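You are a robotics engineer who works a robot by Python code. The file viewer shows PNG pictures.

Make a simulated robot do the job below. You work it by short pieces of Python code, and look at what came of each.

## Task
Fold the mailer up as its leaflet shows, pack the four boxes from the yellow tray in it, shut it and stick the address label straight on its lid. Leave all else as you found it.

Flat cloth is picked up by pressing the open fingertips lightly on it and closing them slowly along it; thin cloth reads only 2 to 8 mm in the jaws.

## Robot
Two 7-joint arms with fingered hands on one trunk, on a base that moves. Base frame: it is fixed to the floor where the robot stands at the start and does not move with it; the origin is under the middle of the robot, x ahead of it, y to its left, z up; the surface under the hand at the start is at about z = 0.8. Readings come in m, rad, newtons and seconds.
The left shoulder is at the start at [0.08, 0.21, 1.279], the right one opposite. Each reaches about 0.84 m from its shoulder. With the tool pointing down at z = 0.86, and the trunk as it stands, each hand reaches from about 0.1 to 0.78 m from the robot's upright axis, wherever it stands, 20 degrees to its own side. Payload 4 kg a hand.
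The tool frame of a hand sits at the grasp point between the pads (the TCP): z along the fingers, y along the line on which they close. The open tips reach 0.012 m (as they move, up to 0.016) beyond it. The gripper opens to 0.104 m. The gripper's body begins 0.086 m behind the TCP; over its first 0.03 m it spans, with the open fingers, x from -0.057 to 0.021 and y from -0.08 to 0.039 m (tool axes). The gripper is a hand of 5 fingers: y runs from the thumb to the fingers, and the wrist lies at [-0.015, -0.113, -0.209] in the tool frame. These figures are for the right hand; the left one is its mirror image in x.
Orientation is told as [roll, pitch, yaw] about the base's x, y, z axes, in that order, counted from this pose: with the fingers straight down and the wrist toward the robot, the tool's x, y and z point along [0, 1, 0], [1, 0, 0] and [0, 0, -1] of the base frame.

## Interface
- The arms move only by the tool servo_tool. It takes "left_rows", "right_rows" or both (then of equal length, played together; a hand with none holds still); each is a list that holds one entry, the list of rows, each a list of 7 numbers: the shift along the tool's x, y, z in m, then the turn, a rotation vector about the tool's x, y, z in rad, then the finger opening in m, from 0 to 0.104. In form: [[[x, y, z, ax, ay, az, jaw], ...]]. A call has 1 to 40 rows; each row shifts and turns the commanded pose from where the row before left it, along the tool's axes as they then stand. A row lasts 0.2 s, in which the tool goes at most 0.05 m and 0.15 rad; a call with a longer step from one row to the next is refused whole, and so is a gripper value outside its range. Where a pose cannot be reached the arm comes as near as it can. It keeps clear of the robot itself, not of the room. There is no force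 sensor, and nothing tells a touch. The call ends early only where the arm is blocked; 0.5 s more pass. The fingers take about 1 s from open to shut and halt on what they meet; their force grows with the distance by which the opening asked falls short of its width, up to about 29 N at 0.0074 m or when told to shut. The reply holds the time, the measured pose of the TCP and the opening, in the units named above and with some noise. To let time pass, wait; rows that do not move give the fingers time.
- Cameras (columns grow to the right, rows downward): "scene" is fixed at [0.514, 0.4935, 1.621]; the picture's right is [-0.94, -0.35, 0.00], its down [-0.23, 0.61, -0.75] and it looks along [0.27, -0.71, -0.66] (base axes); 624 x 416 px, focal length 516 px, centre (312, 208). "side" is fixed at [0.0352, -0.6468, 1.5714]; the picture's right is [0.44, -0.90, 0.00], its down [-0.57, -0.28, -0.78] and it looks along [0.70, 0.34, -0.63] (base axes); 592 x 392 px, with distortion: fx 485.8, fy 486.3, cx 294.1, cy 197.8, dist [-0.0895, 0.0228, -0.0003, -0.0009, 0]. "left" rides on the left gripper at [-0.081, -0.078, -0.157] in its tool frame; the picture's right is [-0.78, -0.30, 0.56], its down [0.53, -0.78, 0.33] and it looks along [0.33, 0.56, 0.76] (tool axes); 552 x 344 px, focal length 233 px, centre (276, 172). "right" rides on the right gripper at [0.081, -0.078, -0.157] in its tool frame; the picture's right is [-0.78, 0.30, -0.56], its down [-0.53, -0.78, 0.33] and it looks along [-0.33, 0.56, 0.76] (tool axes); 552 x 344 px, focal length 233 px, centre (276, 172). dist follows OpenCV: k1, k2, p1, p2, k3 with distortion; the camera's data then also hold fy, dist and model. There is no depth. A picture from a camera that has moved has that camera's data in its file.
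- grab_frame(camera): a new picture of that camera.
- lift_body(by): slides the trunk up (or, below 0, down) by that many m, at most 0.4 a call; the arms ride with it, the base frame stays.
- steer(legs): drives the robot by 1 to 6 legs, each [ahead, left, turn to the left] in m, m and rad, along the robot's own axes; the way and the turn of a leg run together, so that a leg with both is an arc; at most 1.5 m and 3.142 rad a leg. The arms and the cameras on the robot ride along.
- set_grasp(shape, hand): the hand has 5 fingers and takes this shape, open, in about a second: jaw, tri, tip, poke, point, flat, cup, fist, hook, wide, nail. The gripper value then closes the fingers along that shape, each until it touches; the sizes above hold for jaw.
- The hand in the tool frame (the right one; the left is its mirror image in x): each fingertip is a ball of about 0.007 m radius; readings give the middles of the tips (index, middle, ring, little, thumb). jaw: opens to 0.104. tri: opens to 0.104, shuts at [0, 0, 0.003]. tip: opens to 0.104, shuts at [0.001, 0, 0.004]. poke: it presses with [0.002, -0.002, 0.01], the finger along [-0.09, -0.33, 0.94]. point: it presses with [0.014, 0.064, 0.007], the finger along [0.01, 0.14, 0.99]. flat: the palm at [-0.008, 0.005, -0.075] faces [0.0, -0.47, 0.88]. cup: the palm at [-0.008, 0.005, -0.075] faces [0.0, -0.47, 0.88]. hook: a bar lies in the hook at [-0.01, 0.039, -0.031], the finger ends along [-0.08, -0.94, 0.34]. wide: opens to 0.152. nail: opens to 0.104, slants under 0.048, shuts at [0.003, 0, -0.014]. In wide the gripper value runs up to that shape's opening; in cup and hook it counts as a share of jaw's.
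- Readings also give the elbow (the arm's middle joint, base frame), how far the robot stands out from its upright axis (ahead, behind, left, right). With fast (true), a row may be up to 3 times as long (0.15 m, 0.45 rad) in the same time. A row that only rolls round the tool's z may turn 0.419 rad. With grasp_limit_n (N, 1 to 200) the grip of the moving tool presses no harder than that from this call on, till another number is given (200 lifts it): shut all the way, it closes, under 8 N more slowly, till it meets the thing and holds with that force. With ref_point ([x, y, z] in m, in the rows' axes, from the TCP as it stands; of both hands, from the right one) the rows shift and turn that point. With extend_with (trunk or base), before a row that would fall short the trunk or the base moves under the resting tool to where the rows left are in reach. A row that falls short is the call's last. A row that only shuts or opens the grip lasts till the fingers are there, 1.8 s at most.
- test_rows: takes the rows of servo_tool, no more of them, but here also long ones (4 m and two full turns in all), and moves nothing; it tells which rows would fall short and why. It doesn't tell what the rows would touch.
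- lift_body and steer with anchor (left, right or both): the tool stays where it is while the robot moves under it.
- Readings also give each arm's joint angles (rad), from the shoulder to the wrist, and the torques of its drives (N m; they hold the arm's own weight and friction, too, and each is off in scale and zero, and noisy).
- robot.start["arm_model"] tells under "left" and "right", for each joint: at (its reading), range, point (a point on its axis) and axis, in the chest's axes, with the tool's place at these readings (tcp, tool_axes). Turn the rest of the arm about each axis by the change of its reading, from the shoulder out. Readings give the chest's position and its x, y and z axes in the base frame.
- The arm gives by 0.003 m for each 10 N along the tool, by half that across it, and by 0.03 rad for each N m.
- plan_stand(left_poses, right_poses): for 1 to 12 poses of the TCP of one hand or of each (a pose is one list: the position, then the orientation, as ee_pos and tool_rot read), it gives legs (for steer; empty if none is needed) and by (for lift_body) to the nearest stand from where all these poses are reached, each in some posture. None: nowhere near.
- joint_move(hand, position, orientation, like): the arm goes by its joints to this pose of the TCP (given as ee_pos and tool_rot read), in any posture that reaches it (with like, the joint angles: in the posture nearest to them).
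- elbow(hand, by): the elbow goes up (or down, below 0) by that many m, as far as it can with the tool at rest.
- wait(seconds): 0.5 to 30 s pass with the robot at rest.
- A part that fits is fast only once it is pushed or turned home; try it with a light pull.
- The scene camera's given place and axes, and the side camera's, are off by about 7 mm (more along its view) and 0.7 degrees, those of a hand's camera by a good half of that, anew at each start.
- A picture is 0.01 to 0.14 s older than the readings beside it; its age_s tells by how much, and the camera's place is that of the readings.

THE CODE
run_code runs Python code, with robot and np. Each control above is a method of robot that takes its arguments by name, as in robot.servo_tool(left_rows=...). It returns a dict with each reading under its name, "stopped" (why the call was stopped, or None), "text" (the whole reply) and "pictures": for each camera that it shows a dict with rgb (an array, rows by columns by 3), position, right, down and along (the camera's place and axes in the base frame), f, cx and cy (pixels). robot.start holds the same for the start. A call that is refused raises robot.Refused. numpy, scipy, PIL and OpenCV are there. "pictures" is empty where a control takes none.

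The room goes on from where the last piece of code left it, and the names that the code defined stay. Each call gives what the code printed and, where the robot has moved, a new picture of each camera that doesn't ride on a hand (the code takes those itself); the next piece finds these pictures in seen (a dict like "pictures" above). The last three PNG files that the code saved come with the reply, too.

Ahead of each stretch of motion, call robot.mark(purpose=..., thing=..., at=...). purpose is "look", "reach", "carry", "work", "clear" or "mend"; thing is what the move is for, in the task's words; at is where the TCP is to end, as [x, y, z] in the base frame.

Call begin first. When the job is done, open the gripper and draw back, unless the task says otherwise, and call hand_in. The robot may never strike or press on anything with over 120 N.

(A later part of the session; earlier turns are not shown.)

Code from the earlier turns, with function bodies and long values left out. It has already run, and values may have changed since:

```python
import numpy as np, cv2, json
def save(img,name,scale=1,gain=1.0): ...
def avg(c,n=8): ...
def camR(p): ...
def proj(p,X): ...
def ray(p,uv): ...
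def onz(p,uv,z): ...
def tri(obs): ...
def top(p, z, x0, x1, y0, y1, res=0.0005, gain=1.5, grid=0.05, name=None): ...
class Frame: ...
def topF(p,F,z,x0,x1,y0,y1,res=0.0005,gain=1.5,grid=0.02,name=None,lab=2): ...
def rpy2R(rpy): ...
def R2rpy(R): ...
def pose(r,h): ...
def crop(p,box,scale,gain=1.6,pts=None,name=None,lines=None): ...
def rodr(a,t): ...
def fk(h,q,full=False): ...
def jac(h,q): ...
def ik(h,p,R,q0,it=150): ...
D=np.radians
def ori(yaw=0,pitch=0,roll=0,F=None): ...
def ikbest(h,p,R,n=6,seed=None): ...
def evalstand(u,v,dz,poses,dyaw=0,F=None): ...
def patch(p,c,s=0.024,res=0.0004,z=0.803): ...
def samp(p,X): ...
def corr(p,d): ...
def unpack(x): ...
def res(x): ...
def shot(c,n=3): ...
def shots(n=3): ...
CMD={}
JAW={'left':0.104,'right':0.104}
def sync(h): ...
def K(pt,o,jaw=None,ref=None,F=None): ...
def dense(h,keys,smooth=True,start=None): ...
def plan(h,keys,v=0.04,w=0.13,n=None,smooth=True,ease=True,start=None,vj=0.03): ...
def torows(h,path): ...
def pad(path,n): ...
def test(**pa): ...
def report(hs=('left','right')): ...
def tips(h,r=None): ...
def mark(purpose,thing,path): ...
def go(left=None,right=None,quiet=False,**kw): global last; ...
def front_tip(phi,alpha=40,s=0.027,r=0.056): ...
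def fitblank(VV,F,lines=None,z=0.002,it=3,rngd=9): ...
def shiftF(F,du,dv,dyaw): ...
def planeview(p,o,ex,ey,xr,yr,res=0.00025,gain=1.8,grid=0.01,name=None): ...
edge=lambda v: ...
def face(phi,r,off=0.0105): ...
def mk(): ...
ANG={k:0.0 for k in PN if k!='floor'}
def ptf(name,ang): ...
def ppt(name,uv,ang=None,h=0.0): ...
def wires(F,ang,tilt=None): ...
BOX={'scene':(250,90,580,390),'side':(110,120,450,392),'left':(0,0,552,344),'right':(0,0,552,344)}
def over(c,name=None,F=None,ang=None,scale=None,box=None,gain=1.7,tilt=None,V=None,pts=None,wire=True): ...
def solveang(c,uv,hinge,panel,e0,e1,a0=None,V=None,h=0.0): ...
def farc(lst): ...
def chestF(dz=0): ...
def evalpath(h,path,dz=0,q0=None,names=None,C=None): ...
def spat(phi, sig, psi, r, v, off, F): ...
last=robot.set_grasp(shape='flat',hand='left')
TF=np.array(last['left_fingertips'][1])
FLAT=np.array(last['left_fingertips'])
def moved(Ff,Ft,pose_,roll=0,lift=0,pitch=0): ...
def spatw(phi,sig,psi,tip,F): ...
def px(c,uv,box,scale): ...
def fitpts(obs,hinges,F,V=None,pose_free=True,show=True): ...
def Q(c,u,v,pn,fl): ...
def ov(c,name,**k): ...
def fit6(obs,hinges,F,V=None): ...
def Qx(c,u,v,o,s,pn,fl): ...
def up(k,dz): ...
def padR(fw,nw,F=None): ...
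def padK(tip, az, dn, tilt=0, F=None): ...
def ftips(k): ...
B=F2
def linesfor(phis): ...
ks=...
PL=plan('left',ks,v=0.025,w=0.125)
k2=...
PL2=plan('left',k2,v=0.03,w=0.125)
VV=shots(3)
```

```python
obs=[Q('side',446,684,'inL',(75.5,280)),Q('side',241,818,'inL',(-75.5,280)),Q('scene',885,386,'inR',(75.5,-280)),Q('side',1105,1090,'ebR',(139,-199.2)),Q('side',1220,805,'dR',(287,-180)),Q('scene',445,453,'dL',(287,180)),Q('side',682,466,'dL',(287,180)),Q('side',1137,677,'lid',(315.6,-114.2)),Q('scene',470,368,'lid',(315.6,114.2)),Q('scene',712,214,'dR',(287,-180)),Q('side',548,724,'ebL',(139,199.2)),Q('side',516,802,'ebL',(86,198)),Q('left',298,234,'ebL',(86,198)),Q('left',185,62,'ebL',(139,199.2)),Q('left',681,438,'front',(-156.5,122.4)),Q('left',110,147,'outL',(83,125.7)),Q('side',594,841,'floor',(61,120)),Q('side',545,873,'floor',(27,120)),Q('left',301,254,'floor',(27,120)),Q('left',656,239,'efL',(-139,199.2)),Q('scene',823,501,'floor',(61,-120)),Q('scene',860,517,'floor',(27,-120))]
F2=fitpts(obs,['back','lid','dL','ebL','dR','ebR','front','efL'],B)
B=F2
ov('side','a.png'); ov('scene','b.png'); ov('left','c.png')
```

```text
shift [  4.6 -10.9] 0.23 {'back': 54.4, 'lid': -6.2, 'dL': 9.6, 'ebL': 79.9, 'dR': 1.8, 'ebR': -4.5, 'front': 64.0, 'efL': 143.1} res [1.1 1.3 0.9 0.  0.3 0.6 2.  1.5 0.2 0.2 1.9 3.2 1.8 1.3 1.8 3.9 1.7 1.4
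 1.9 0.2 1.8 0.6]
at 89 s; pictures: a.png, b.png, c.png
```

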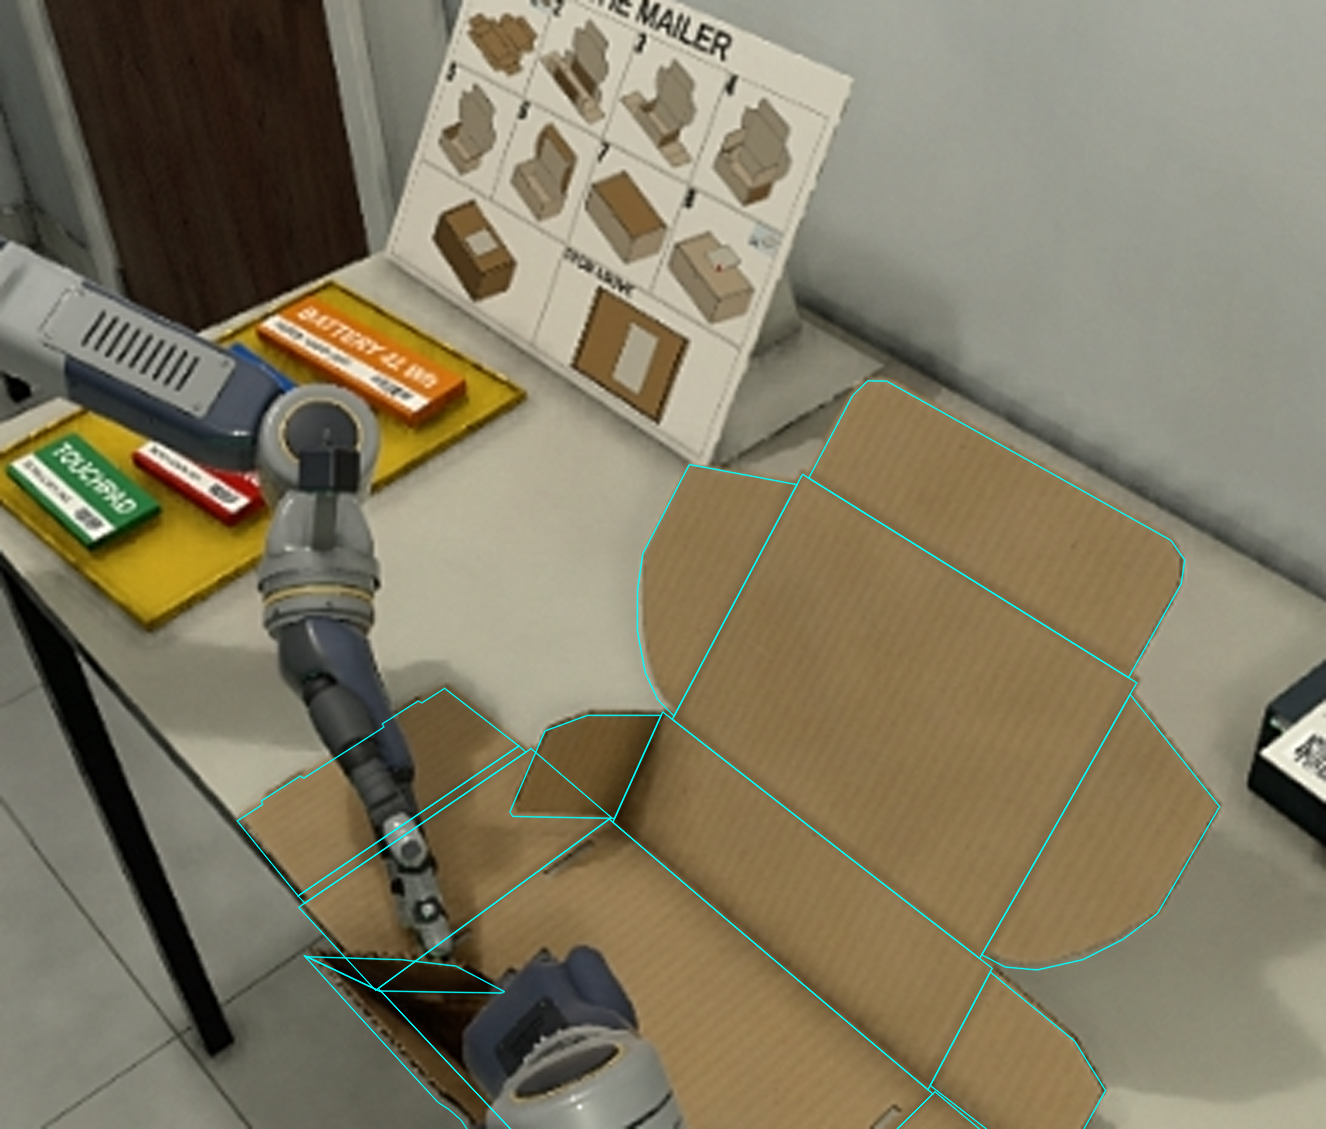

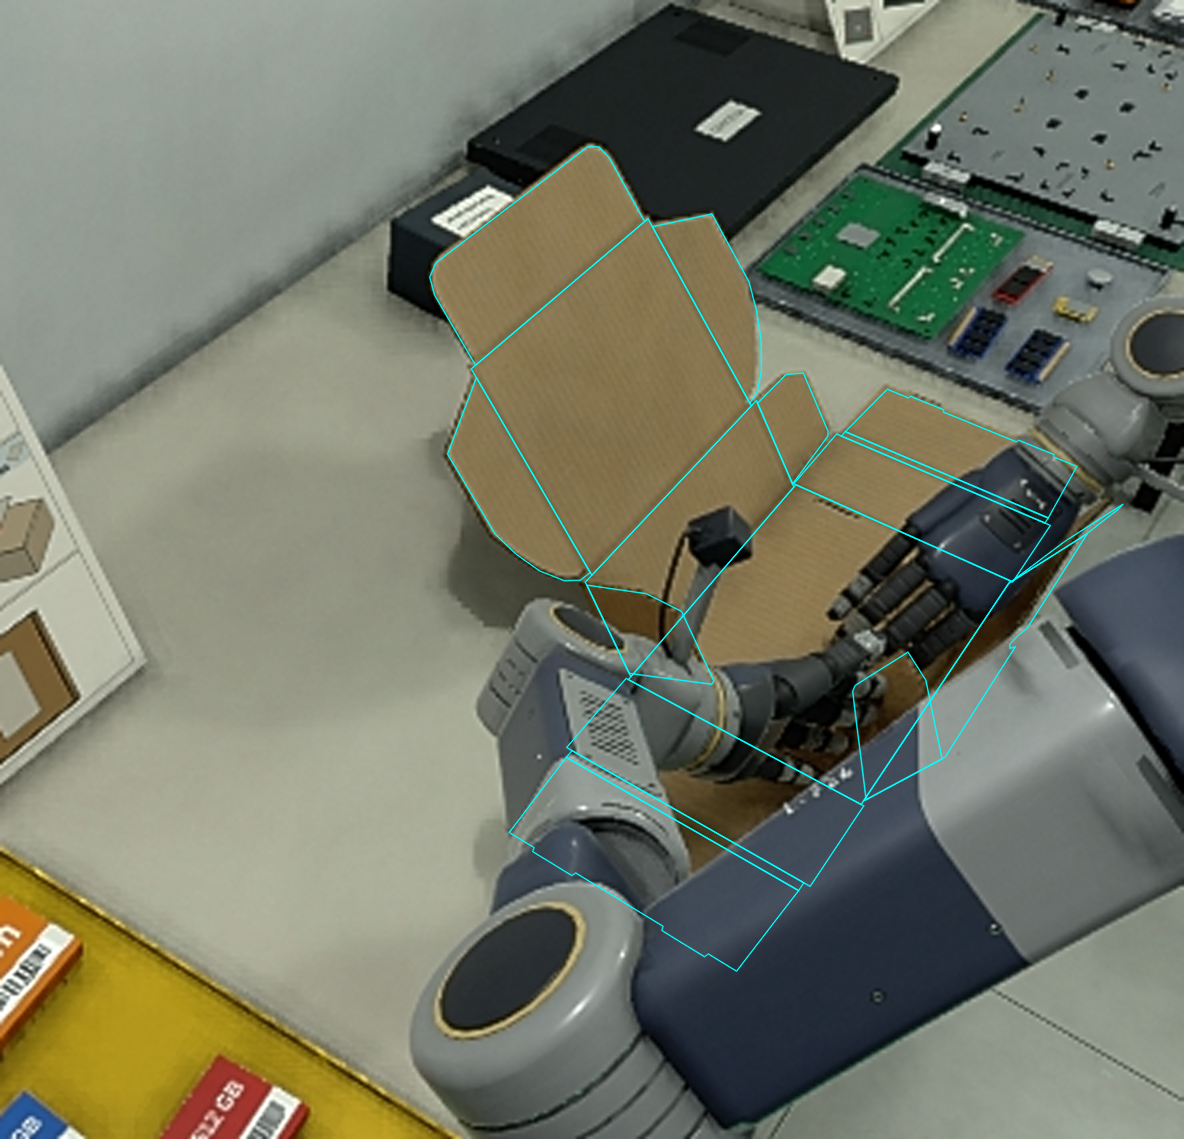

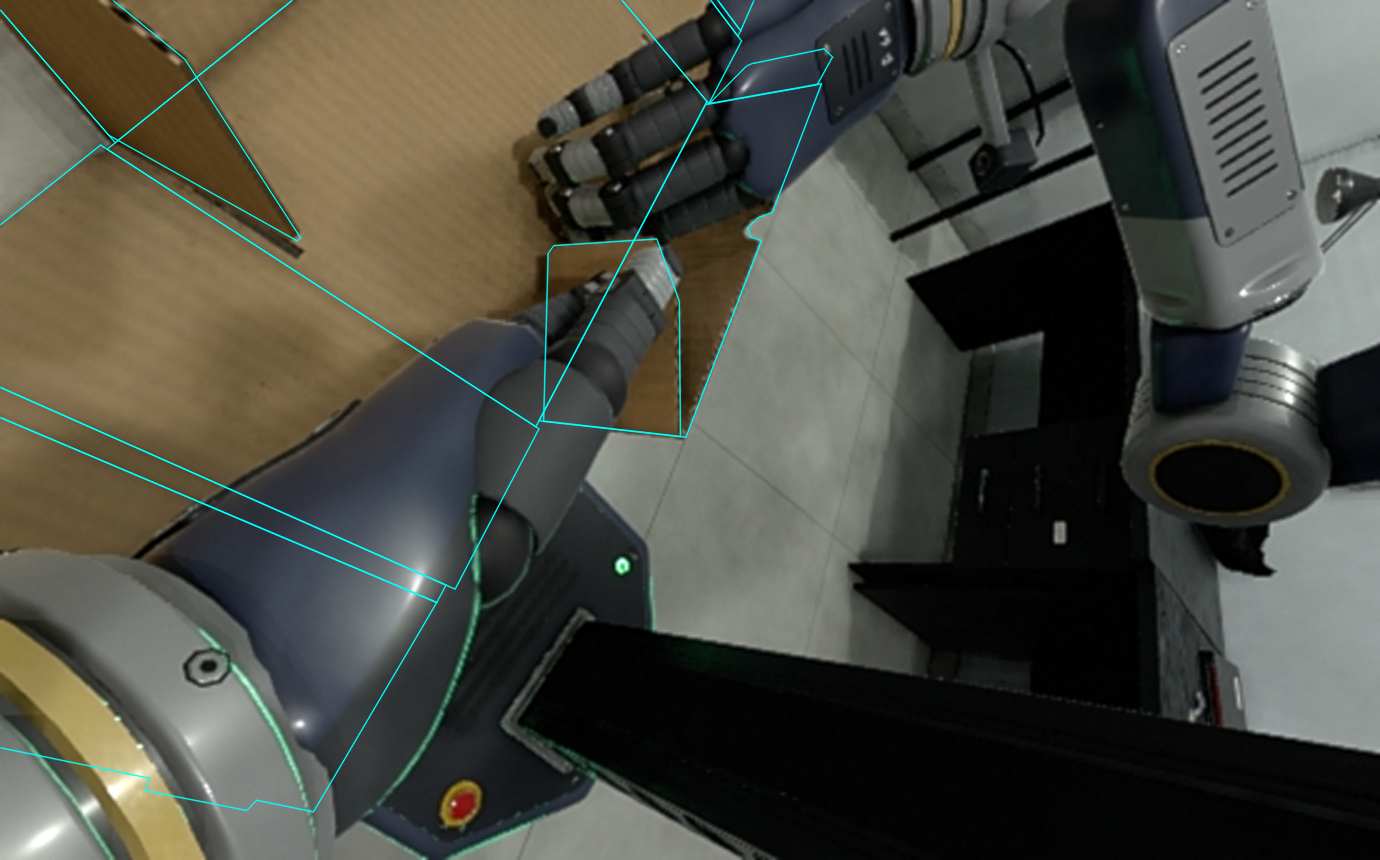

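```python
MX=np.array([-1,1,1])
def padKr(tip,az,dn,tilt=0,F=None):
    F=F or B; a=D(az); fw=np.array([np.cos(a)*np.cos(D(dn)),np.sin(a)*np.cos(D(dn)),-np.sin(D(dn))]); nh=np.array([-np.sin(a),np.cos(a),0]); nd=np.cross(nh,fw); nd*=-np.sign(nd[2])
    R=padR(fw,np.cos(D(tilt))*nh+np.sin(D(tilt))*nd,F); return (F.w(np.array(tip)/1000)-R@(TF*MX),R,None)
def ftipsr(k): return np.array([(B.l(k[0]+k[1]@(np.array(t)*MX))*1000).round() for t in FLAT])
def earK(phi,a,r=0.056,h=0.0105,roll=20,back=0.0,jaw=None,F=None):
    # left pinch on the back-left ear, fixed to the ear
    F=F or B
    def fr(phi,a):
        d=np.array([np.cos(D(phi)),0,np.sin(D(phi))]); n=np.array([-np.sin(D(phi)),0,np.cos(D(phi))]); e=np.cos(D(a))*np.array([0,1,0])+np.sin(D(a))*n
        return np.column_stack([e,d,np.cross(e,d)])
    Rrel=fr(90,90).T@ori(-90,0,roll); E=fr(phi,a); R=E@Rrel
    p=np.array([0.0813,0.1224,0.0015])+E@np.array([r,h,0])-back*R[:,2]
    return (F.w(p),F.R@R,jaw)
def show(k): print((B.l(k[0])*1000).round(1),np.degrees(R2rpy(B.R.T@k[1]))[::-1].round(1),k[2])
Ls=[earK(54,84,back=0.085),earK(54,84),earK(70,97),earK(87.3,110)]
for k in Ls: show(k)
Rs=[padKr((102,-228,50),84,36),padKr((102,-182,38),86,36),padKr((25,-130,36),84,35),padKr((52,-72,36),78,35),padKr((-120,-222,42),80,35),padKr((-120,-180,38),78,35),padKr((-56,-77,36),97,35),
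 K([-0.090,-0.255,-0.010],(25,-60,0),ref=np.array([-0.028,0.048,0])),K([-0.05,-0.215,0.07],(45,-58,0),ref=np.array([-0.011,0.048,0.004])),K([0,-0.135,0.125],(85,-55,0),ref=np.array([-0.011,0.048,0.004])),K([0,-0.074,0.085],(90,-35,0),ref=np.array([-0.011,0.037,0.004])),K([0,-0.122,0.032],(90,0,0))]
for dz in (0,-0.08):
    print('dz',dz); evalpath('left',Ls,dz=dz); evalpath('right',Rs,dz=dz)
```

```text
[ 66.  131.3 124.3] [-94.9  -3.5 -15.9] None
[ 42.4 128.3  42.7] [-94.9  -3.5 -15.9] None
[ 32.7 115.6  30.4] [-83.4   2.4   0.1] None
[ 29.2 103.2  14.5] [-70.    0.9  17.5] None
dz 0
0     err 0.000 0.00 marg 0.50 j6 [ 0.59  0.72 -1.04  1.35  1.33 -1.51 -0.85] elb [ 0.23  0.33 -0.23] wr [ 0.49  0.2  -0.17] wr_h 0.314
1     err 0.000 0.00 marg 0.72 j6 [ 0.68  0.67 -1.3   1.26  1.38 -1.29 -0.97] elb [ 0.21  0.34 -0.24] wr [ 0.47  0.19 -0.25] wr_h 0.233
2     err 0.000 0.00 marg 0.82 j6 [ 0.82  0.38 -1.35  1.58  0.75 -1.18 -0.72] elb [ 0.14  0.3  -0.28] wr [ 0.39  0.14 -0.24] wr_h 0.244
3     err 0.000 0.00 marg 0.65 j3 [ 1.02  0.43 -1.91  1.69  0.14 -0.9  -0.06] elb [ 0.13  0.33 -0.27] wr [ 0.31  0.09 -0.26] wr_h 0.220
0     err 0.324 1.09 marg 0.00 j4 [ 0.43  1.81 -0.03  0.03  0.42 -1.71 -0.98] elb [ 0.35 -0.33  0.05] wr [ 0.6  -0.45  0.15] wr_h 0.635
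1     err 0.293 0.99 marg 0.00 j4 [ 0.37  1.72 -0.03  0.03  0.44 -1.71 -0.95] elb [ 0.36 -0.32  0.03] wr [ 0.63 -0.42  0.1 ] wr_h 0.580
2     err 0.039 0.17 marg 0.00 j4 [ 0.4   1.14 -0.1   0.03  0.55 -1.94 -0.84] elb [ 0.32 -0.31 -0.14] wr [ 0.58 -0.42 -0.24] wr_h 0.243
3     err 0.000 0.00 marg 0.13 j6 [ 0.53  0.95 -1.11  0.41  1.68 -1.87 -0.45] elb [ 0.27 -0.35 -0.18] wr [ 0.56 -0.37 -0.29] wr_h 0.193
4     err 0.000 0.00 marg 0.01 j6 [ 1.07  1.07 -1.7   0.52  1.89 -1.99 -0.79] elb [ 0.19 -0.45 -0.14] wr [ 0.43 -0.55 -0.28] wr_h 0.199
5     err 0.000 0.00 marg 0.12 j6 [ 1.2   1.05 -1.78  0.8   1.95 -1.88 -0.62] elb [ 0.15 -0.46 -0.15] wr [ 0.42 -0.51 -0.28] wr_h 0.195
6     err 0.000 0.00 marg 0.11 j6 [ 0.74  1.02 -1.68  0.69  1.93 -1.89 -0.6 ] elb [ 0.25 -0.4  -0.15] wr [ 0.52 -0.36 -0.29] wr_h 0.193
7     err 0.063 0.24 marg 0.00 j4 [ 1.22  0.64 -0.23  0.03  1.54 -1.86 -2.73] elb [ 0.13 -0.36 -0.25] wr [ 0.21 -0.55 -0.47] wr_h 0.005
8     err 0.000 0.00 marg 0.10 j6 [ 1.2   0.54 -0.63  0.42  1.81 -1.91 -2.24] elb [ 0.12 -0.34 -0.26] wr [ 0.28 -0.53 -0.43] wr_h 0.046
9     err 0.072 0.32 marg 0.00 j4 [ 0.51  1.04 -0.47  0.03  1.55 -2.01 -2.48] elb [ 0.29 -0.34 -0.17] wr [ 0.54 -0.46 -0.29] wr_h 0.188
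10    err 0.000 0.00 marg 0.24 j6 [ 0.83  0.79 -1.21  0.74  1.94 -1.77 -2.03] elb [ 0.2  -0.38 -0.21] wr [ 0.49 -0.39 -0.31] wr_h 0.173
11    err 0.000 0.00 marg 0.60 j6 [ 0.92  0.86 -1.47  1.17  1.53 -1.41 -1.66] elb [ 0.2 -0.4 -0.2] wr [ 0.48 -0.31 -0.24] wr_h 0.241
dz -0.08
0     err 0.000 0.00 marg 0.57 j6 [ 0.66  1.01 -1.23  1.46  1.63 -1.43 -0.66] elb [ 0.26  0.38 -0.16] wr [ 0.49  0.2  -0.09] wr_h 0.314
1     err 0.000 0.00 marg 0.71 j6 [ 0.73  0.87 -1.39  1.44  1.53 -1.3  -0.77] elb [ 0.23  0.38 -0.2 ] wr [ 0.47  0.19 -0.17] wr_h 0.233
2     err 0.000 0.00 marg 0.81 j4 [ 0.8   0.73 -1.5   1.75  0.96 -1.19 -0.39] elb [ 0.2   0.37 -0.22] wr [ 0.39  0.14 -0.16] wr_h 0.244
3     err 0.000 0.00 marg 0.67 j4 [ 0.93  0.29 -1.62  1.9   0.17 -1.2  -0.29] elb [ 0.11  0.29 -0.29] wr [ 0.31  0.09 -0.18] wr_h 0.220
0     err 0.276 1.03 marg 0.00 j4 [ 0.43  1.88 -0.04  0.03  0.43 -1.83 -0.93] elb [ 0.34 -0.33  0.07] wr [ 0.59 -0.44  0.19] wr_h 0.593
1     err 0.234 0.89 marg 0.00 j4 [ 0.37  1.76 -0.04  0.03  0.46 -1.84 -0.89] elb [ 0.36 -0.32  0.04] wr [ 0.62 -0.42  0.12] wr_h 0.525
2     err 0.002 0.01 marg 0.00 j6 [ 0.67  1.17 -1.5   0.49  2.02 -2.01 -0.48] elb [ 0.28 -0.4  -0.12] wr [ 0.57 -0.42 -0.21] wr_h 0.193
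3     err 0.000 0.00 marg 0.16 j6 [ 0.72  1.1  -1.44  0.75  2.03 -1.85 -0.21] elb [ 0.26 -0.4  -0.14] wr [ 0.56 -0.37 -0.21] wr_h 0.193
4     err 0.000 0.00 marg 0.00 j6 [ 1.2   1.26 -1.83  0.82  2.13 -2.01 -0.62] elb [ 0.16 -0.48 -0.09] wr [ 0.43 -0.55 -0.2 ] wr_h 0.199
5     err 0.000 0.00 marg 0.11 j6 [ 1.29  1.23 -1.84  1.05  2.14 -1.9  -0.46] elb [ 0.14 -0.49 -0.09] wr [ 0.42 -0.51 -0.2 ] wr_h 0.195
6     err 0.000 0.00 marg 0.09 j6 [ 0.85  1.2  -1.76  0.96  2.12 -1.91 -0.42] elb [ 0.25 -0.43 -0.11] wr [ 0.52 -0.36 -0.21] wr_h 0.193
7     err 0.000 0.00 marg 0.08 j6 [ 1.36  0.24 -0.14  0.74  1.52 -1.93 -2.15] elb [ 0.09 -0.26 -0.3 ] wr [ 0.17 -0.51 -0.45] wr_h -0.045
8     err 0.000 0.00 marg 0.11 j6 [ 1.41  0.42 -0.7   0.91  1.84 -1.89 -1.87] elb [ 0.08 -0.32 -0.28] wr [ 0.28 -0.53 -0.35] wr_h 0.046
9     err 0.010 0.04 marg 0.00 j6 [ 0.86  0.9  -1.13  0.55  2.28 -2.01 -1.96] elb [ 0.21 -0.4  -0.19] wr [ 0.49 -0.47 -0.28] wr_h 0.115
10    err 0.000 0.00 marg 0.25 j6 [ 0.96  0.88 -1.28  1.02  2.06 -1.75 -1.79] elb [ 0.19 -0.41 -0.19] wr [ 0.49 -0.39 -0.23] wr_h 0.173
11    err 0.000 0.00 marg 0.56 j6 [ 0.97  1.04 -1.51  1.35  1.69 -1.45 -1.5 ] elb [ 0.21 -0.43 -0.15] wr [ 0.48 -0.31 -0.16] wr_h 0.241
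at 89 s; pictures: none, as the robot has not moved
```

```python
C=chestF(); print('chest in B',(B.l(C.o)*1000).round(), np.degrees(C.yaw-B.yaw).round(1), {k:last[k] for k in last if 'stand' in k})
def standF(u,v,dyaw,z): o=B.w([u,v,0]); return Frame(o[0],o[1],B.yaw+D(dyaw),z)
for (u,v,dy,z) in ((-0.375,-0.02,0,1.279),(-0.375,-0.02,0,1.22)):
    print(u,v,dy,z); C2=standF(u,v,dy,z); evalpath('left',Ls,C=C2); evalpath('right',Rs,C=C2)
crop(VV['right'],BOX['right'],2.2,2.5,name='a.png'); crop(VV['left'],BOX['left'],2.2,3.0,name='b.png'); crop(VV['scene'],(312,100,624,416),3,3.0,name='c.png');
```

```text
chest in B [-375.  179.  480.] -14.3 {'stands out': [0.418, 0.27, 0.507, 0.295]}
-0.375 -0.02 0 1.279
0     err 0.000 0.00 marg 0.45 j6 [ 0.74  1.01 -1.36  1.17  1.73 -1.56 -1.21] elb [ 0.25  0.4  -0.16] wr [ 0.52  0.27 -0.16] wr_h 0.314
1     err 0.000 0.00 marg 0.55 j6 [ 0.77  0.86 -1.44  1.09  1.64 -1.46 -1.35] elb [ 0.23  0.38 -0.2 ] wr [ 0.5   0.27 -0.25] wr_h 0.233
2     err 0.000 0.00 marg 0.75 j6 [ 1.09  0.62 -1.54  1.52  1.16 -1.25 -1.13] elb [ 0.14  0.38 -0.24] wr [ 0.41  0.24 -0.23] wr_h 0.244
3     err 0.000 0.00 marg 0.47 j3 [ 1.31  0.78 -2.1   1.74  0.73 -0.66 -0.59] elb [ 0.12  0.43 -0.21] wr [ 0.32  0.21 -0.26] wr_h 0.220
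0     err 0.000 0.00 marg 0.15 j6 [ 0.77  1.   -1.32  0.51  1.85 -1.85 -0.4 ] elb [ 0.24 -0.4  -0.17] wr [ 0.52 -0.44 -0.27] wr_h 0.212
1     err 0.000 0.00 marg 0.22 j6 [ 0.71  0.96 -1.33  0.56  1.86 -1.79 -0.35] elb [ 0.25 -0.38 -0.17] wr [ 0.53 -0.4  -0.28] wr_h 0.200
2     err 0.000 0.00 marg 0.40 j6 [ 1.08  0.81 -1.59  1.12  1.85 -1.61 -0.11] elb [ 0.16 -0.41 -0.21] wr [ 0.45 -0.35 -0.29] wr_h 0.193
3     err 0.000 0.00 marg 0.51 j6 [ 1.    0.69 -1.47  1.19  1.74 -1.5   0.06] elb [ 0.16 -0.38 -0.23] wr [ 0.45 -0.29 -0.29] wr_h 0.194
4     err 0.000 0.00 marg 0.18 j1 [ 1.69  1.1  -2.16  1.46  2.05 -1.49 -0.34] elb [ 0.03 -0.48 -0.12] wr [ 0.28 -0.44 -0.28] wr_h 0.199
5     err 0.000 0.00 marg 0.17 j1 [ 1.7   1.08 -2.24  1.57  2.04 -1.34 -0.26] elb [ 0.03 -0.48 -0.13] wr [ 0.28 -0.4  -0.28] wr_h 0.195
6     err 0.000 0.00 marg 0.43 j6 [ 1.1   0.81 -1.78  1.32  1.83 -1.58 -0.09] elb [ 0.16 -0.41 -0.2 ] wr [ 0.42 -0.28 -0.29] wr_h 0.193
7     err 0.071 0.66 marg 0.00 j1 [ 1.87  0.54 -2.57  0.69  2.86 -1.56 -2.95] elb [ 0.02 -0.37 -0.25] wr [ 0.14 -0.37 -0.52] wr_h -0.046
8     err 0.064 0.38 marg 0.00 j1 [ 1.87  0.81 -2.57  1.17  2.86 -1.28 -2.7 ] elb [ 0.   -0.42 -0.19] wr [ 0.18 -0.38 -0.43] wr_h 0.045
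9     err 0.000 0.00 marg 0.25 j6 [ 1.41  0.36 -1.27  1.1   1.9  -1.76 -1.91] elb [ 0.08 -0.31 -0.28] wr [ 0.36 -0.38 -0.36] wr_h 0.115
10    err 0.000 0.00 marg 0.49 j6 [ 1.36  0.35 -1.44  1.37  1.61 -1.51 -1.7 ] elb [ 0.08 -0.31 -0.28] wr [ 0.38 -0.3  -0.31] wr_h 0.173
11    err 0.000 0.00 marg 0.73 j6 [ 1.13  0.57 -1.62  1.58  1.17 -1.27 -1.18] elb [ 0.13 -0.37 -0.25] wr [ 0.39 -0.22 -0.24] wr_h 0.241
-0.375 -0.02 0 1.22
0     err 0.000 0.00 marg 0.44 j6 [ 0.77  1.16 -1.39  1.26  1.87 -1.57 -1.11] elb [ 0.26  0.42 -0.12] wr [ 0.52  0.27 -0.11] wr_h 0.314
1     err 0.000 0.00 marg 0.53 j6 [ 0.82  0.99 -1.48  1.24  1.74 -1.48 -1.22] elb [ 0.23  0.41 -0.17] wr [ 0.5   0.27 -0.19] wr_h 0.233
2     err 0.000 0.00 marg 0.75 j6 [ 1.07  0.82 -1.58  1.65  1.3  -1.25 -0.96] elb [ 0.17  0.41 -0.21] wr [ 0.41  0.24 -0.18] wr_h 0.244
3     err 0.000 0.00 marg 0.57 j1 [ 1.3   0.82 -1.99  1.91  0.77 -0.83 -0.55] elb [ 0.12  0.43 -0.2 ] wr [ 0.32  0.21 -0.2 ] wr_h 0.220
0     err 0.000 0.00 marg 0.15 j6 [ 0.88  1.1  -1.45  0.74  2.02 -1.85 -0.23] elb [ 0.23 -0.43 -0.14] wr [ 0.52 -0.44 -0.21] wr_h 0.212
1     err 0.000 0.00 marg 0.21 j6 [ 0.83  1.05 -1.43  0.79  1.99 -1.79 -0.18] elb [ 0.24 -0.41 -0.15] wr [ 0.53 -0.4  -0.22] wr_h 0.200
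2     err 0.000 0.00 marg 0.39 j6 [ 1.13  0.92 -1.61  1.29  1.95 -1.62  0.03] elb [ 0.16 -0.43 -0.18] wr [ 0.45 -0.35 -0.23] wr_h 0.193
3     err 0.000 0.00 marg 0.50 j6 [ 1.05  0.8  -1.5   1.36  1.83 -1.5   0.21] elb [ 0.17 -0.4  -0.21] wr [ 0.45 -0.29 -0.23] wr_h 0.194
4     err 0.000 0.00 marg 0.15 j1 [ 1.71  1.25 -2.12  1.63  2.15 -1.5  -0.25] elb [ 0.02 -0.49 -0.08] wr [ 0.28 -0.44 -0.22] wr_h 0.199
5     err 0.000 0.00 marg 0.15 j1 [ 1.71  1.22 -2.18  1.74  2.13 -1.35 -0.16] elb [ 0.02 -0.49 -0.09] wr [ 0.28 -0.4  -0.22] wr_h 0.195
6     err 0.000 0.00 marg 0.43 j6 [ 1.12  0.93 -1.77  1.49  1.94 -1.58  0.04] elb [ 0.16 -0.44 -0.18] wr [ 0.42 -0.28 -0.23] wr_h 0.193
7     err 0.071 0.75 marg 0.00 j1 [ 1.87  0.72 -2.57  1.05  2.86 -1.4  -2.98] elb [ 0.01 -0.41 -0.21] wr [ 0.17 -0.37 -0.46] wr_h -0.042
8     err 0.070 0.44 marg 0.00 j1 [ 1.87  0.96 -2.57  1.43  2.86 -1.18 -2.65] elb [-0.01 -0.45 -0.16] wr [ 0.19 -0.38 -0.38] wr_h 0.044
9     err 0.000 0.00 marg 0.26 j6 [ 1.51  0.36 -1.32  1.33  1.94 -1.75 -1.71] elb [ 0.06 -0.31 -0.28] wr [ 0.36 -0.38 -0.3 ] wr_h 0.115
10    err 0.000 0.00 marg 0.48 j1 [ 1.39  0.47 -1.51  1.55  1.72 -1.46 -1.52] elb [ 0.08 -0.34 -0.27] wr [ 0.38 -0.3  -0.25] wr_h 0.173
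11    err 0.000 0.00 marg 0.75 j6 [ 1.09  0.78 -1.63  1.72  1.31 -1.26 -1.  ] elb [ 0.16 -0.4  -0.21] wr [ 0.39 -0.22 -0.18] wr_h 0.241
at 89 s; pictures: a.png, b.png, c.png
```

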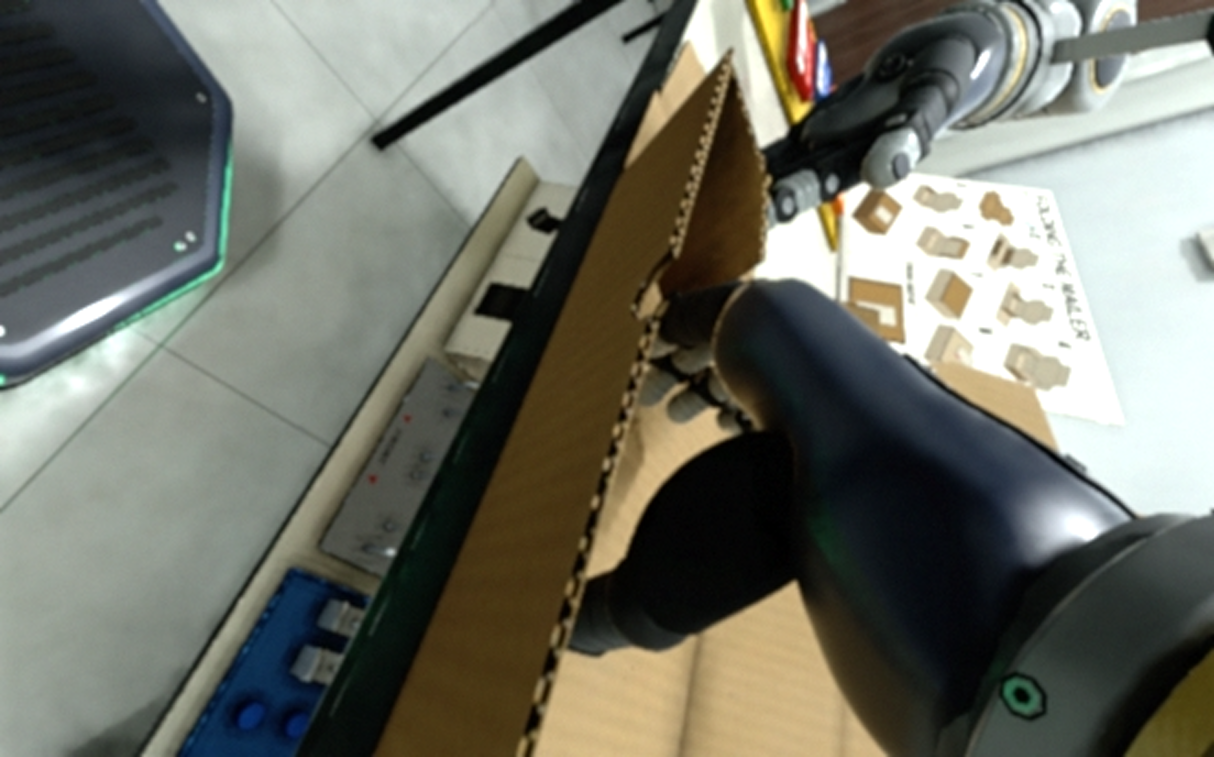

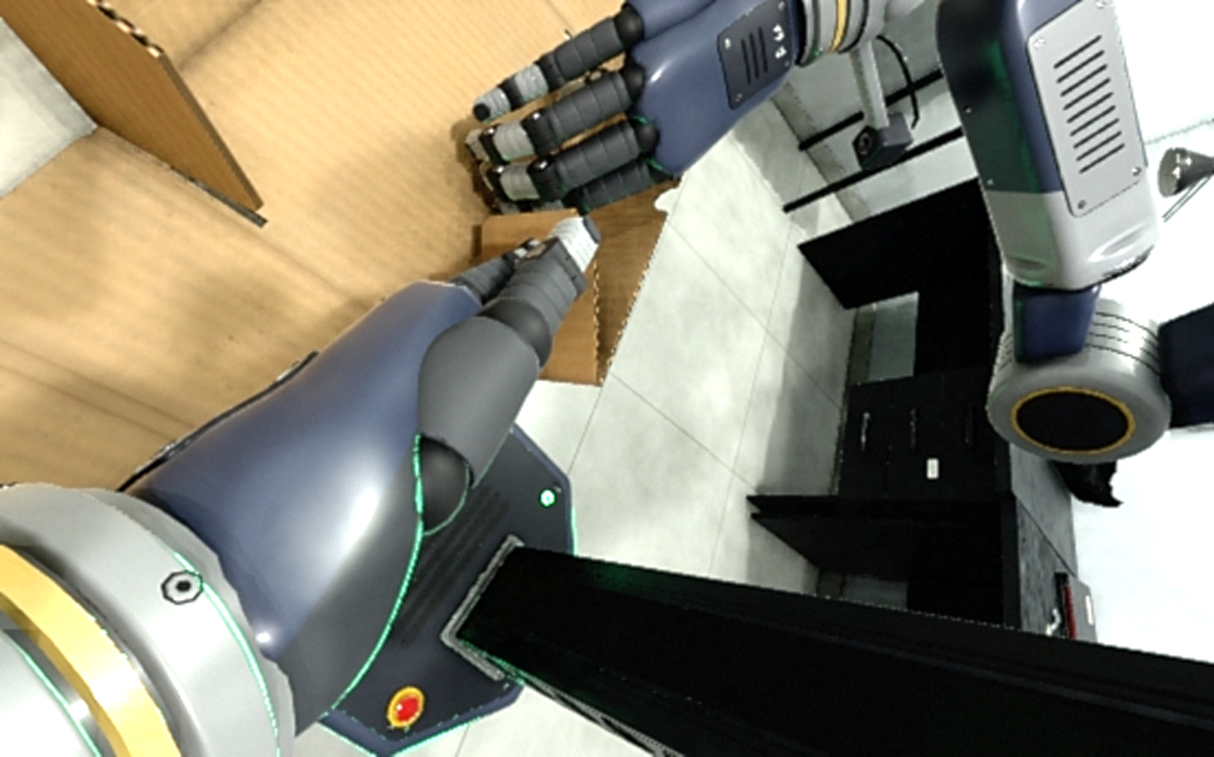

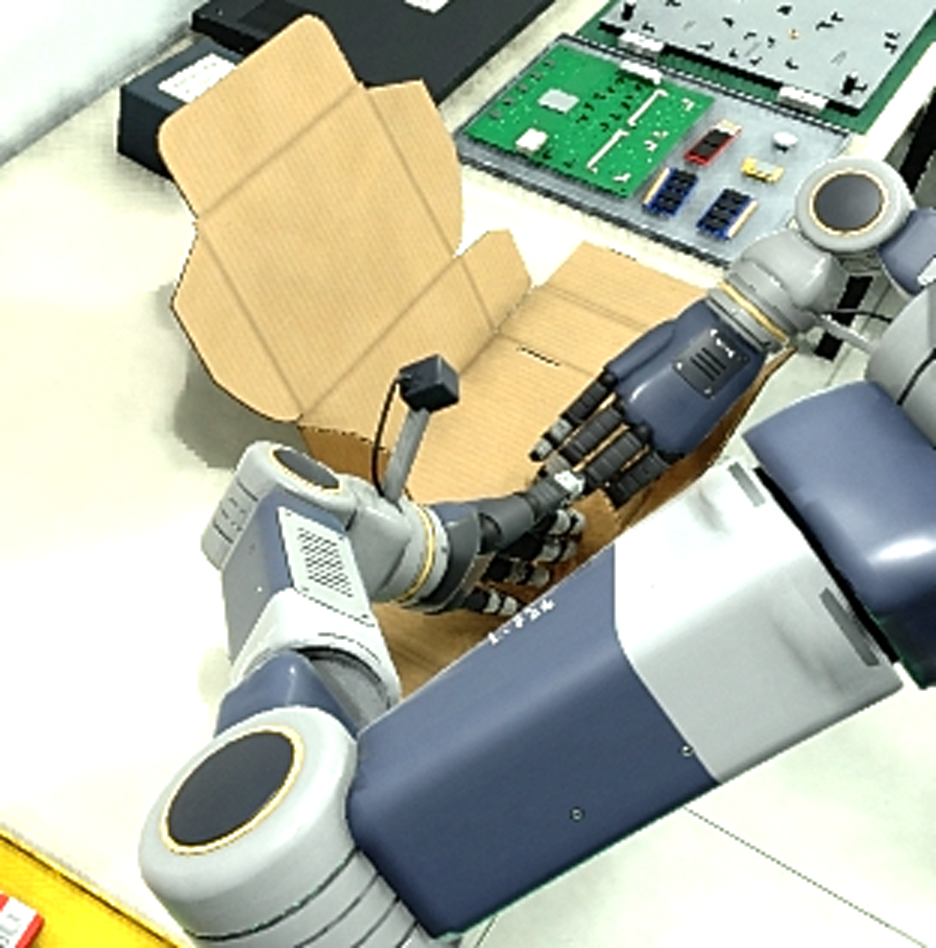

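```python
print('desk foot',(B.l(onz(VV['left'],np.array([750,497])/2.2,0.0))*1000).round(),(B.l(onz(VV['left'],np.array([803,243])/2.2,0.0))*1000).round())
for z in (0.1,0.15,0.2,0.25): print(z,'shelf',[(B.l(onz(VV['right'],np.array(q)/2.2,z))*1000).round()[:2] for q in ((522,158),(330,445))],'base',[(B.l(onz(VV['right'],np.array(q)/2.2,z))*1000).round()[:2] for q in ((231,110),(222,268),(10,385))])
RT=np.array([-0.028,0.048,0])
for (u,v,dy,z) in ((-0.40,-0.02,0,1.279),(-0.40,-0.02,0,1.22)):
    print(u,v,dy,z); C2=standF(u,v,dy,z)
    seq=[K([-0.090,-0.20,-0.010],(30,-58,0),ref=RT),K([-0.07,-0.19,0.035],(38,-58,0),ref=RT),K([-0.045,-0.17,0.07],(52,-58,0),ref=RT),K([-0.01,-0.15,0.11],(70,-56,0),ref=RT),Rs[9],Rs[10],Rs[11]]
    evalpath('right',seq,C=C2); evalpath('right',Rs[:7],C=C2)
```

```text
desk foot [-1402.  -376.  -800.] [-1406. -1580.  -800.]
0.1 shelf [array([194., 960.]), array([167., 141.])] base [array([-216.,  477.]), array([-94., 274.]), array([-158.,   29.])]
0.15 shelf [array([171., 896.]), array([146., 128.])] base [array([-214.,  443.]), array([-99., 252.]), array([-159.,   22.])]
0.2 shelf [array([148., 833.]), array([125., 114.])] base [array([-212.,  409.]), array([-105.,  230.]), array([-161.,   15.])]
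0.25 shelf [array([125., 770.]), array([104., 100.])] base [array([-210.,  375.]), array([-110.,  208.]), array([-162.,    8.])]
-0.4 -0.02 0 1.279
0     err 0.000 0.00 marg 0.37 j6 [ 0.51 -0.34  0.37  0.89  1.85 -1.64 -2.55] elb [-0.02 -0.15 -0.28] wr [ 0.08 -0.3  -0.52] wr_h -0.036
1     err 0.000 0.00 marg 0.42 j6 [ 0.36 -0.38  0.36  1.13  1.87 -1.58 -2.36] elb [-0.04 -0.16 -0.27] wr [ 0.11 -0.32 -0.47] wr_h 0.009
2     err 0.000 0.00 marg 0.44 j6 [-0.09 -0.32  0.59  1.21  1.89 -1.57 -2.18] elb [-0.03 -0.21 -0.28] wr [ 0.18 -0.35 -0.44] wr_h 0.044
3     err 0.000 0.00 marg 0.13 j6 [-0.29 -0.01  0.95  1.21  1.52 -1.88 -1.93] elb [ 0.06 -0.2  -0.3 ] wr [ 0.29 -0.37 -0.39] wr_h 0.093
4     err 0.000 0.00 marg 0.18 j6 [ 1.06  0.32 -0.82  1.02  1.77 -1.83 -1.89] elb [ 0.11 -0.29 -0.29] wr [ 0.38 -0.38 -0.36] wr_h 0.115
5     err 0.000 0.00 marg 0.50 j6 [ 1.14  0.38 -1.25  1.28  1.63 -1.5  -1.7 ] elb [ 0.1  -0.31 -0.28] wr [ 0.4  -0.3  -0.31] wr_h 0.173
6     err 0.000 0.00 marg 0.72 j6 [ 1.    0.59 -1.49  1.49  1.19 -1.28 -1.2 ] elb [ 0.15 -0.36 -0.25] wr [ 0.42 -0.22 -0.24] wr_h 0.241
0     err 0.000 0.00 marg 0.10 j6 [ 0.59  1.03 -1.05  0.25  1.64 -1.91 -0.49] elb [ 0.28 -0.36 -0.16] wr [ 0.55 -0.44 -0.27] wr_h 0.212
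1     err 0.000 0.00 marg 0.17 j6 [ 0.55  1.   -1.15  0.33  1.75 -1.84 -0.43] elb [ 0.28 -0.35 -0.17] wr [ 0.56 -0.4  -0.28] wr_h 0.200
2     err 0.000 0.00 marg 0.38 j6 [ 0.97  0.83 -1.5   1.01  1.86 -1.63 -0.13] elb [ 0.19 -0.4  -0.2 ] wr [ 0.47 -0.35 -0.29] wr_h 0.193
3     err 0.000 0.00 marg 0.49 j6 [ 0.88  0.72 -1.38  1.07  1.76 -1.51  0.03] elb [ 0.19 -0.37 -0.23] wr [ 0.47 -0.29 -0.29] wr_h 0.193
4     err 0.000 0.00 marg 0.23 j1 [ 1.64  1.05 -2.07  1.4   2.02 -1.54 -0.3 ] elb [ 0.04 -0.47 -0.14] wr [ 0.31 -0.44 -0.28] wr_h 0.199
5     err 0.000 0.00 marg 0.22 j1 [ 1.65  1.02 -2.14  1.51  2.01 -1.41 -0.21] elb [ 0.04 -0.47 -0.15] wr [ 0.3  -0.4  -0.28] wr_h 0.195
6     err 0.000 0.00 marg 0.40 j6 [ 1.    0.82 -1.69  1.22  1.84 -1.6  -0.11] elb [ 0.18 -0.4  -0.2 ] wr [ 0.44 -0.28 -0.29] wr_h 0.193
-0.4 -0.02 0 1.22
0     err 0.000 0.00 marg 0.43 j6 [ 0.56 -0.5   0.3   1.24  1.89 -1.58 -2.37] elb [-0.05 -0.12 -0.25] wr [ 0.08 -0.3  -0.46] wr_h -0.036
1     err 0.000 0.00 marg 0.48 j6 [ 0.39 -0.5   0.33  1.42  1.9  -1.53 -2.19] elb [-0.07 -0.14 -0.25] wr [ 0.11 -0.32 -0.41] wr_h 0.009
2     err 0.000 0.00 marg 0.49 j6 [-0.04 -0.41  0.54  1.48  1.92 -1.52 -2.01] elb [-0.06 -0.2  -0.27] wr [ 0.18 -0.35 -0.38] wr_h 0.044
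3     err 0.000 0.00 marg 0.44 j6 [-0.97 -0.33  1.25  1.45  1.94 -1.57 -1.79] elb [ 0.   -0.28 -0.28] wr [ 0.29 -0.37 -0.33] wr_h 0.093
4     err 0.000 0.00 marg 0.13 j1 [-1.74 -0.56  1.65  1.24  2.19 -1.57 -1.8 ] elb [ 0.08 -0.37 -0.25] wr [ 0.38 -0.38 -0.3 ] wr_h 0.115
5     err 0.009 0.03 marg 0.00 j1 [-1.87 -0.63  1.6   1.46  1.89 -1.33 -1.56] elb [ 0.11 -0.38 -0.24] wr [ 0.4  -0.31 -0.25] wr_h 0.173
6     err 0.080 0.24 marg 0.00 j1 [-1.87 -0.77  1.57  1.67  1.32 -1.28 -1.03] elb [ 0.12 -0.41 -0.21] wr [ 0.39 -0.3  -0.18] wr_h 0.241
0     err 0.000 0.00 marg 0.11 j6 [ 0.76  1.11 -1.35  0.56  1.97 -1.9  -0.29] elb [ 0.26 -0.41 -0.14] wr [ 0.55 -0.44 -0.21] wr_h 0.212
1     err 0.000 0.00 marg 0.17 j6 [ 0.7   1.07 -1.35  0.62  1.96 -1.84 -0.24] elb [ 0.26 -0.39 -0.15] wr [ 0.56 -0.4  -0.22] wr_h 0.200
2     err 0.000 0.00 marg 0.37 j6 [ 1.03  0.93 -1.54  1.19  1.95 -1.64  0.01] elb [ 0.18 -0.43 -0.18] wr [ 0.47 -0.35 -0.23] wr_h 0.193
3     err 0.000 0.00 marg 0.49 j6 [ 0.94  0.82 -1.42  1.25  1.84 -1.52  0.18] elb [ 0.19 -0.4  -0.21] wr [ 0.47 -0.29 -0.23] wr_h 0.194
4     err 0.000 0.00 marg 0.21 j1 [ 1.66  1.19 -2.03  1.57  2.12 -1.55 -0.2 ] elb [ 0.03 -0.49 -0.1 ] wr [ 0.31 -0.44 -0.22] wr_h 0.199
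5     err 0.000 0.00 marg 0.20 j1 [ 1.67  1.15 -2.09  1.68  2.1  -1.41 -0.11] elb [ 0.03 -0.48 -0.11] wr [ 0.3  -0.4  -0.22] wr_h 0.195
6     err 0.000 0.00 marg 0.40 j6 [ 1.03  0.93 -1.7   1.39  1.95 -1.61  0.02] elb [ 0.18 -0.43 -0.18] wr [ 0.44 -0.28 -0.23] wr_h 0.193
at 89 s; pictures: none, as the robot has not moved
```

```python
print(ftips((CMD['left'][0],CMD['left'][1])).tolist())
kp=earK(54,84,back=0.088)
k1=padK((-42,112,50),-94,33,3); k2=padK((-22,135,100),-97,33,25)
PL=plan('left',[k1,k2,kp],v=0.035,w=0.13)
for k in PL: print(ftips(k).tolist())
t=test(left=PL)
```

```text
[[-60.0, 84.0, 60.0], [-61.0, 88.0, 36.0], [-61.0, 109.0, 23.0], [-50.0, 138.0, 17.0], [-54.0, 104.0, 115.0]]
[[-46.0, 102.0, 70.0], [-47.0, 106.0, 46.0], [-47.0, 127.0, 33.0], [-37.0, 157.0, 28.0], [-43.0, 122.0, 126.0]]
[[-34.0, 122.0, 89.0], [-33.0, 126.0, 66.0], [-32.0, 147.0, 53.0], [-21.0, 176.0, 48.0], [-35.0, 142.0, 145.0]]
[[-33.0, 128.0, 104.0], [-30.0, 132.0, 81.0], [-25.0, 153.0, 68.0], [-11.0, 181.0, 64.0], [-37.0, 149.0, 160.0]]
[[-32.0, 132.0, 116.0], [-27.0, 134.0, 93.0], [-20.0, 155.0, 80.0], [-3.0, 181.0, 77.0], [-40.0, 153.0, 171.0]]
[[-28.0, 133.0, 124.0], [-20.0, 135.0, 101.0], [-11.0, 154.0, 89.0], [8.0, 180.0, 87.0], [-40.0, 156.0, 177.0]]
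[[-21.0, 131.0, 129.0], [-11.0, 132.0, 108.0], [1.0, 150.0, 96.0], [21.0, 175.0, 96.0], [-36.0, 157.0, 181.0]]
[[-13.0, 126.0, 135.0], [-1.0, 125.0, 114.0], [13.0, 142.0, 104.0], [35.0, 165.0, 105.0], [-30.0, 154.0, 184.0]]
[[-4.0, 117.0, 140.0], [10.0, 115.0, 121.0], [27.0, 130.0, 111.0], [50.0, 152.0, 113.0], [-23.0, 148.0, 187.0]]
[[7.0, 104.0, 145.0], [23.0, 100.0, 127.0], [41.0, 115.0, 118.0], [65.0, 134.0, 122.0], [-15.0, 138.0, 189.0]]
[[20.0, 89.0, 149.0], [36.0, 83.0, 133.0], [56.0, 96.0, 125.0], [81.0, 114.0, 131.0], [-4.0, 126.0, 189.0]]
[[33.0, 70.0, 153.0], [51.0, 62.0, 138.0], [72.0, 73.0, 132.0], [98.0, 90.0, 139.0], [9.0, 110.0, 189.0]]
[[48.0, 49.0, 156.0], [66.0, 39.0, 143.0], [89.0, 49.0, 138.0], [115.0, 64.0, 146.0], [24.0, 92.0, 188.0]]
[[54.0, 40.0, 157.0], [72.0, 30.0, 145.0], [95.0, 39.0, 140.0], [122.0, 54.0, 149.0], [30.0, 85.0, 187.0]]
left 13 every row is in reach
at 89 s; pictures: scene, side
```

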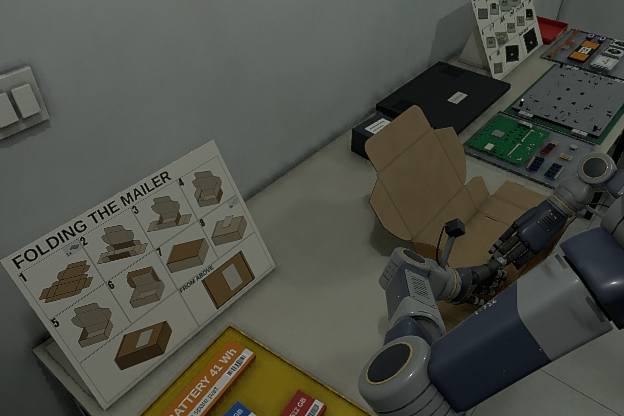

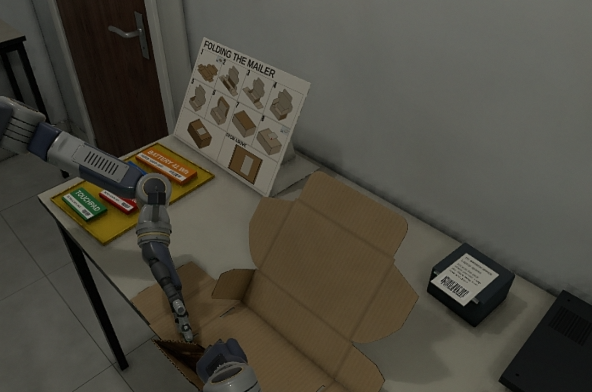

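```python
mark('reach','mailer back-left ear',PL)
go(left=PL)
last=robot.set_grasp(shape='jaw',hand='left'); JAW['left']=0.104
print(last['left_finger_gap'],last['stopped'])
VV=shots(3)
ANG.update(efL=80,front=72)
ov('side','a.png'); ov('right','b.png'); ov('left','c.png')
```

```text
t 91.8 chest z 1.2787
left tcp [ 64.2 135.4 127.6] ypr [-94.6  -3.5 -15.8] err [-2.6  4.   0.4] [ 0.  -0.1  0.3] gap 0.0961 q [ 0.74  1.13 -1.64  1.39  1.86 -1.1  -0.84] tau [0.41, 5.89, 4.3, 4.71, 0.77, 0.44, -0.05]
right tcp [-47.4 -15.5  13.5] ypr [ 87.6  -1.4 -22.8] err [ 1.3  1.4 10.5] [ 1.4 -0.9 -0.1] gap 0.0796 q [-0.42 -0.14  0.47  1.72  0.82 -1.44 -2.  ] tau [0.19, -3.51, 1.35, -2.59, -3.25, 0.13, -0.2]
0.0983 None
at 93 s; pictures: scene, side, a.png, b.png, c.png
```

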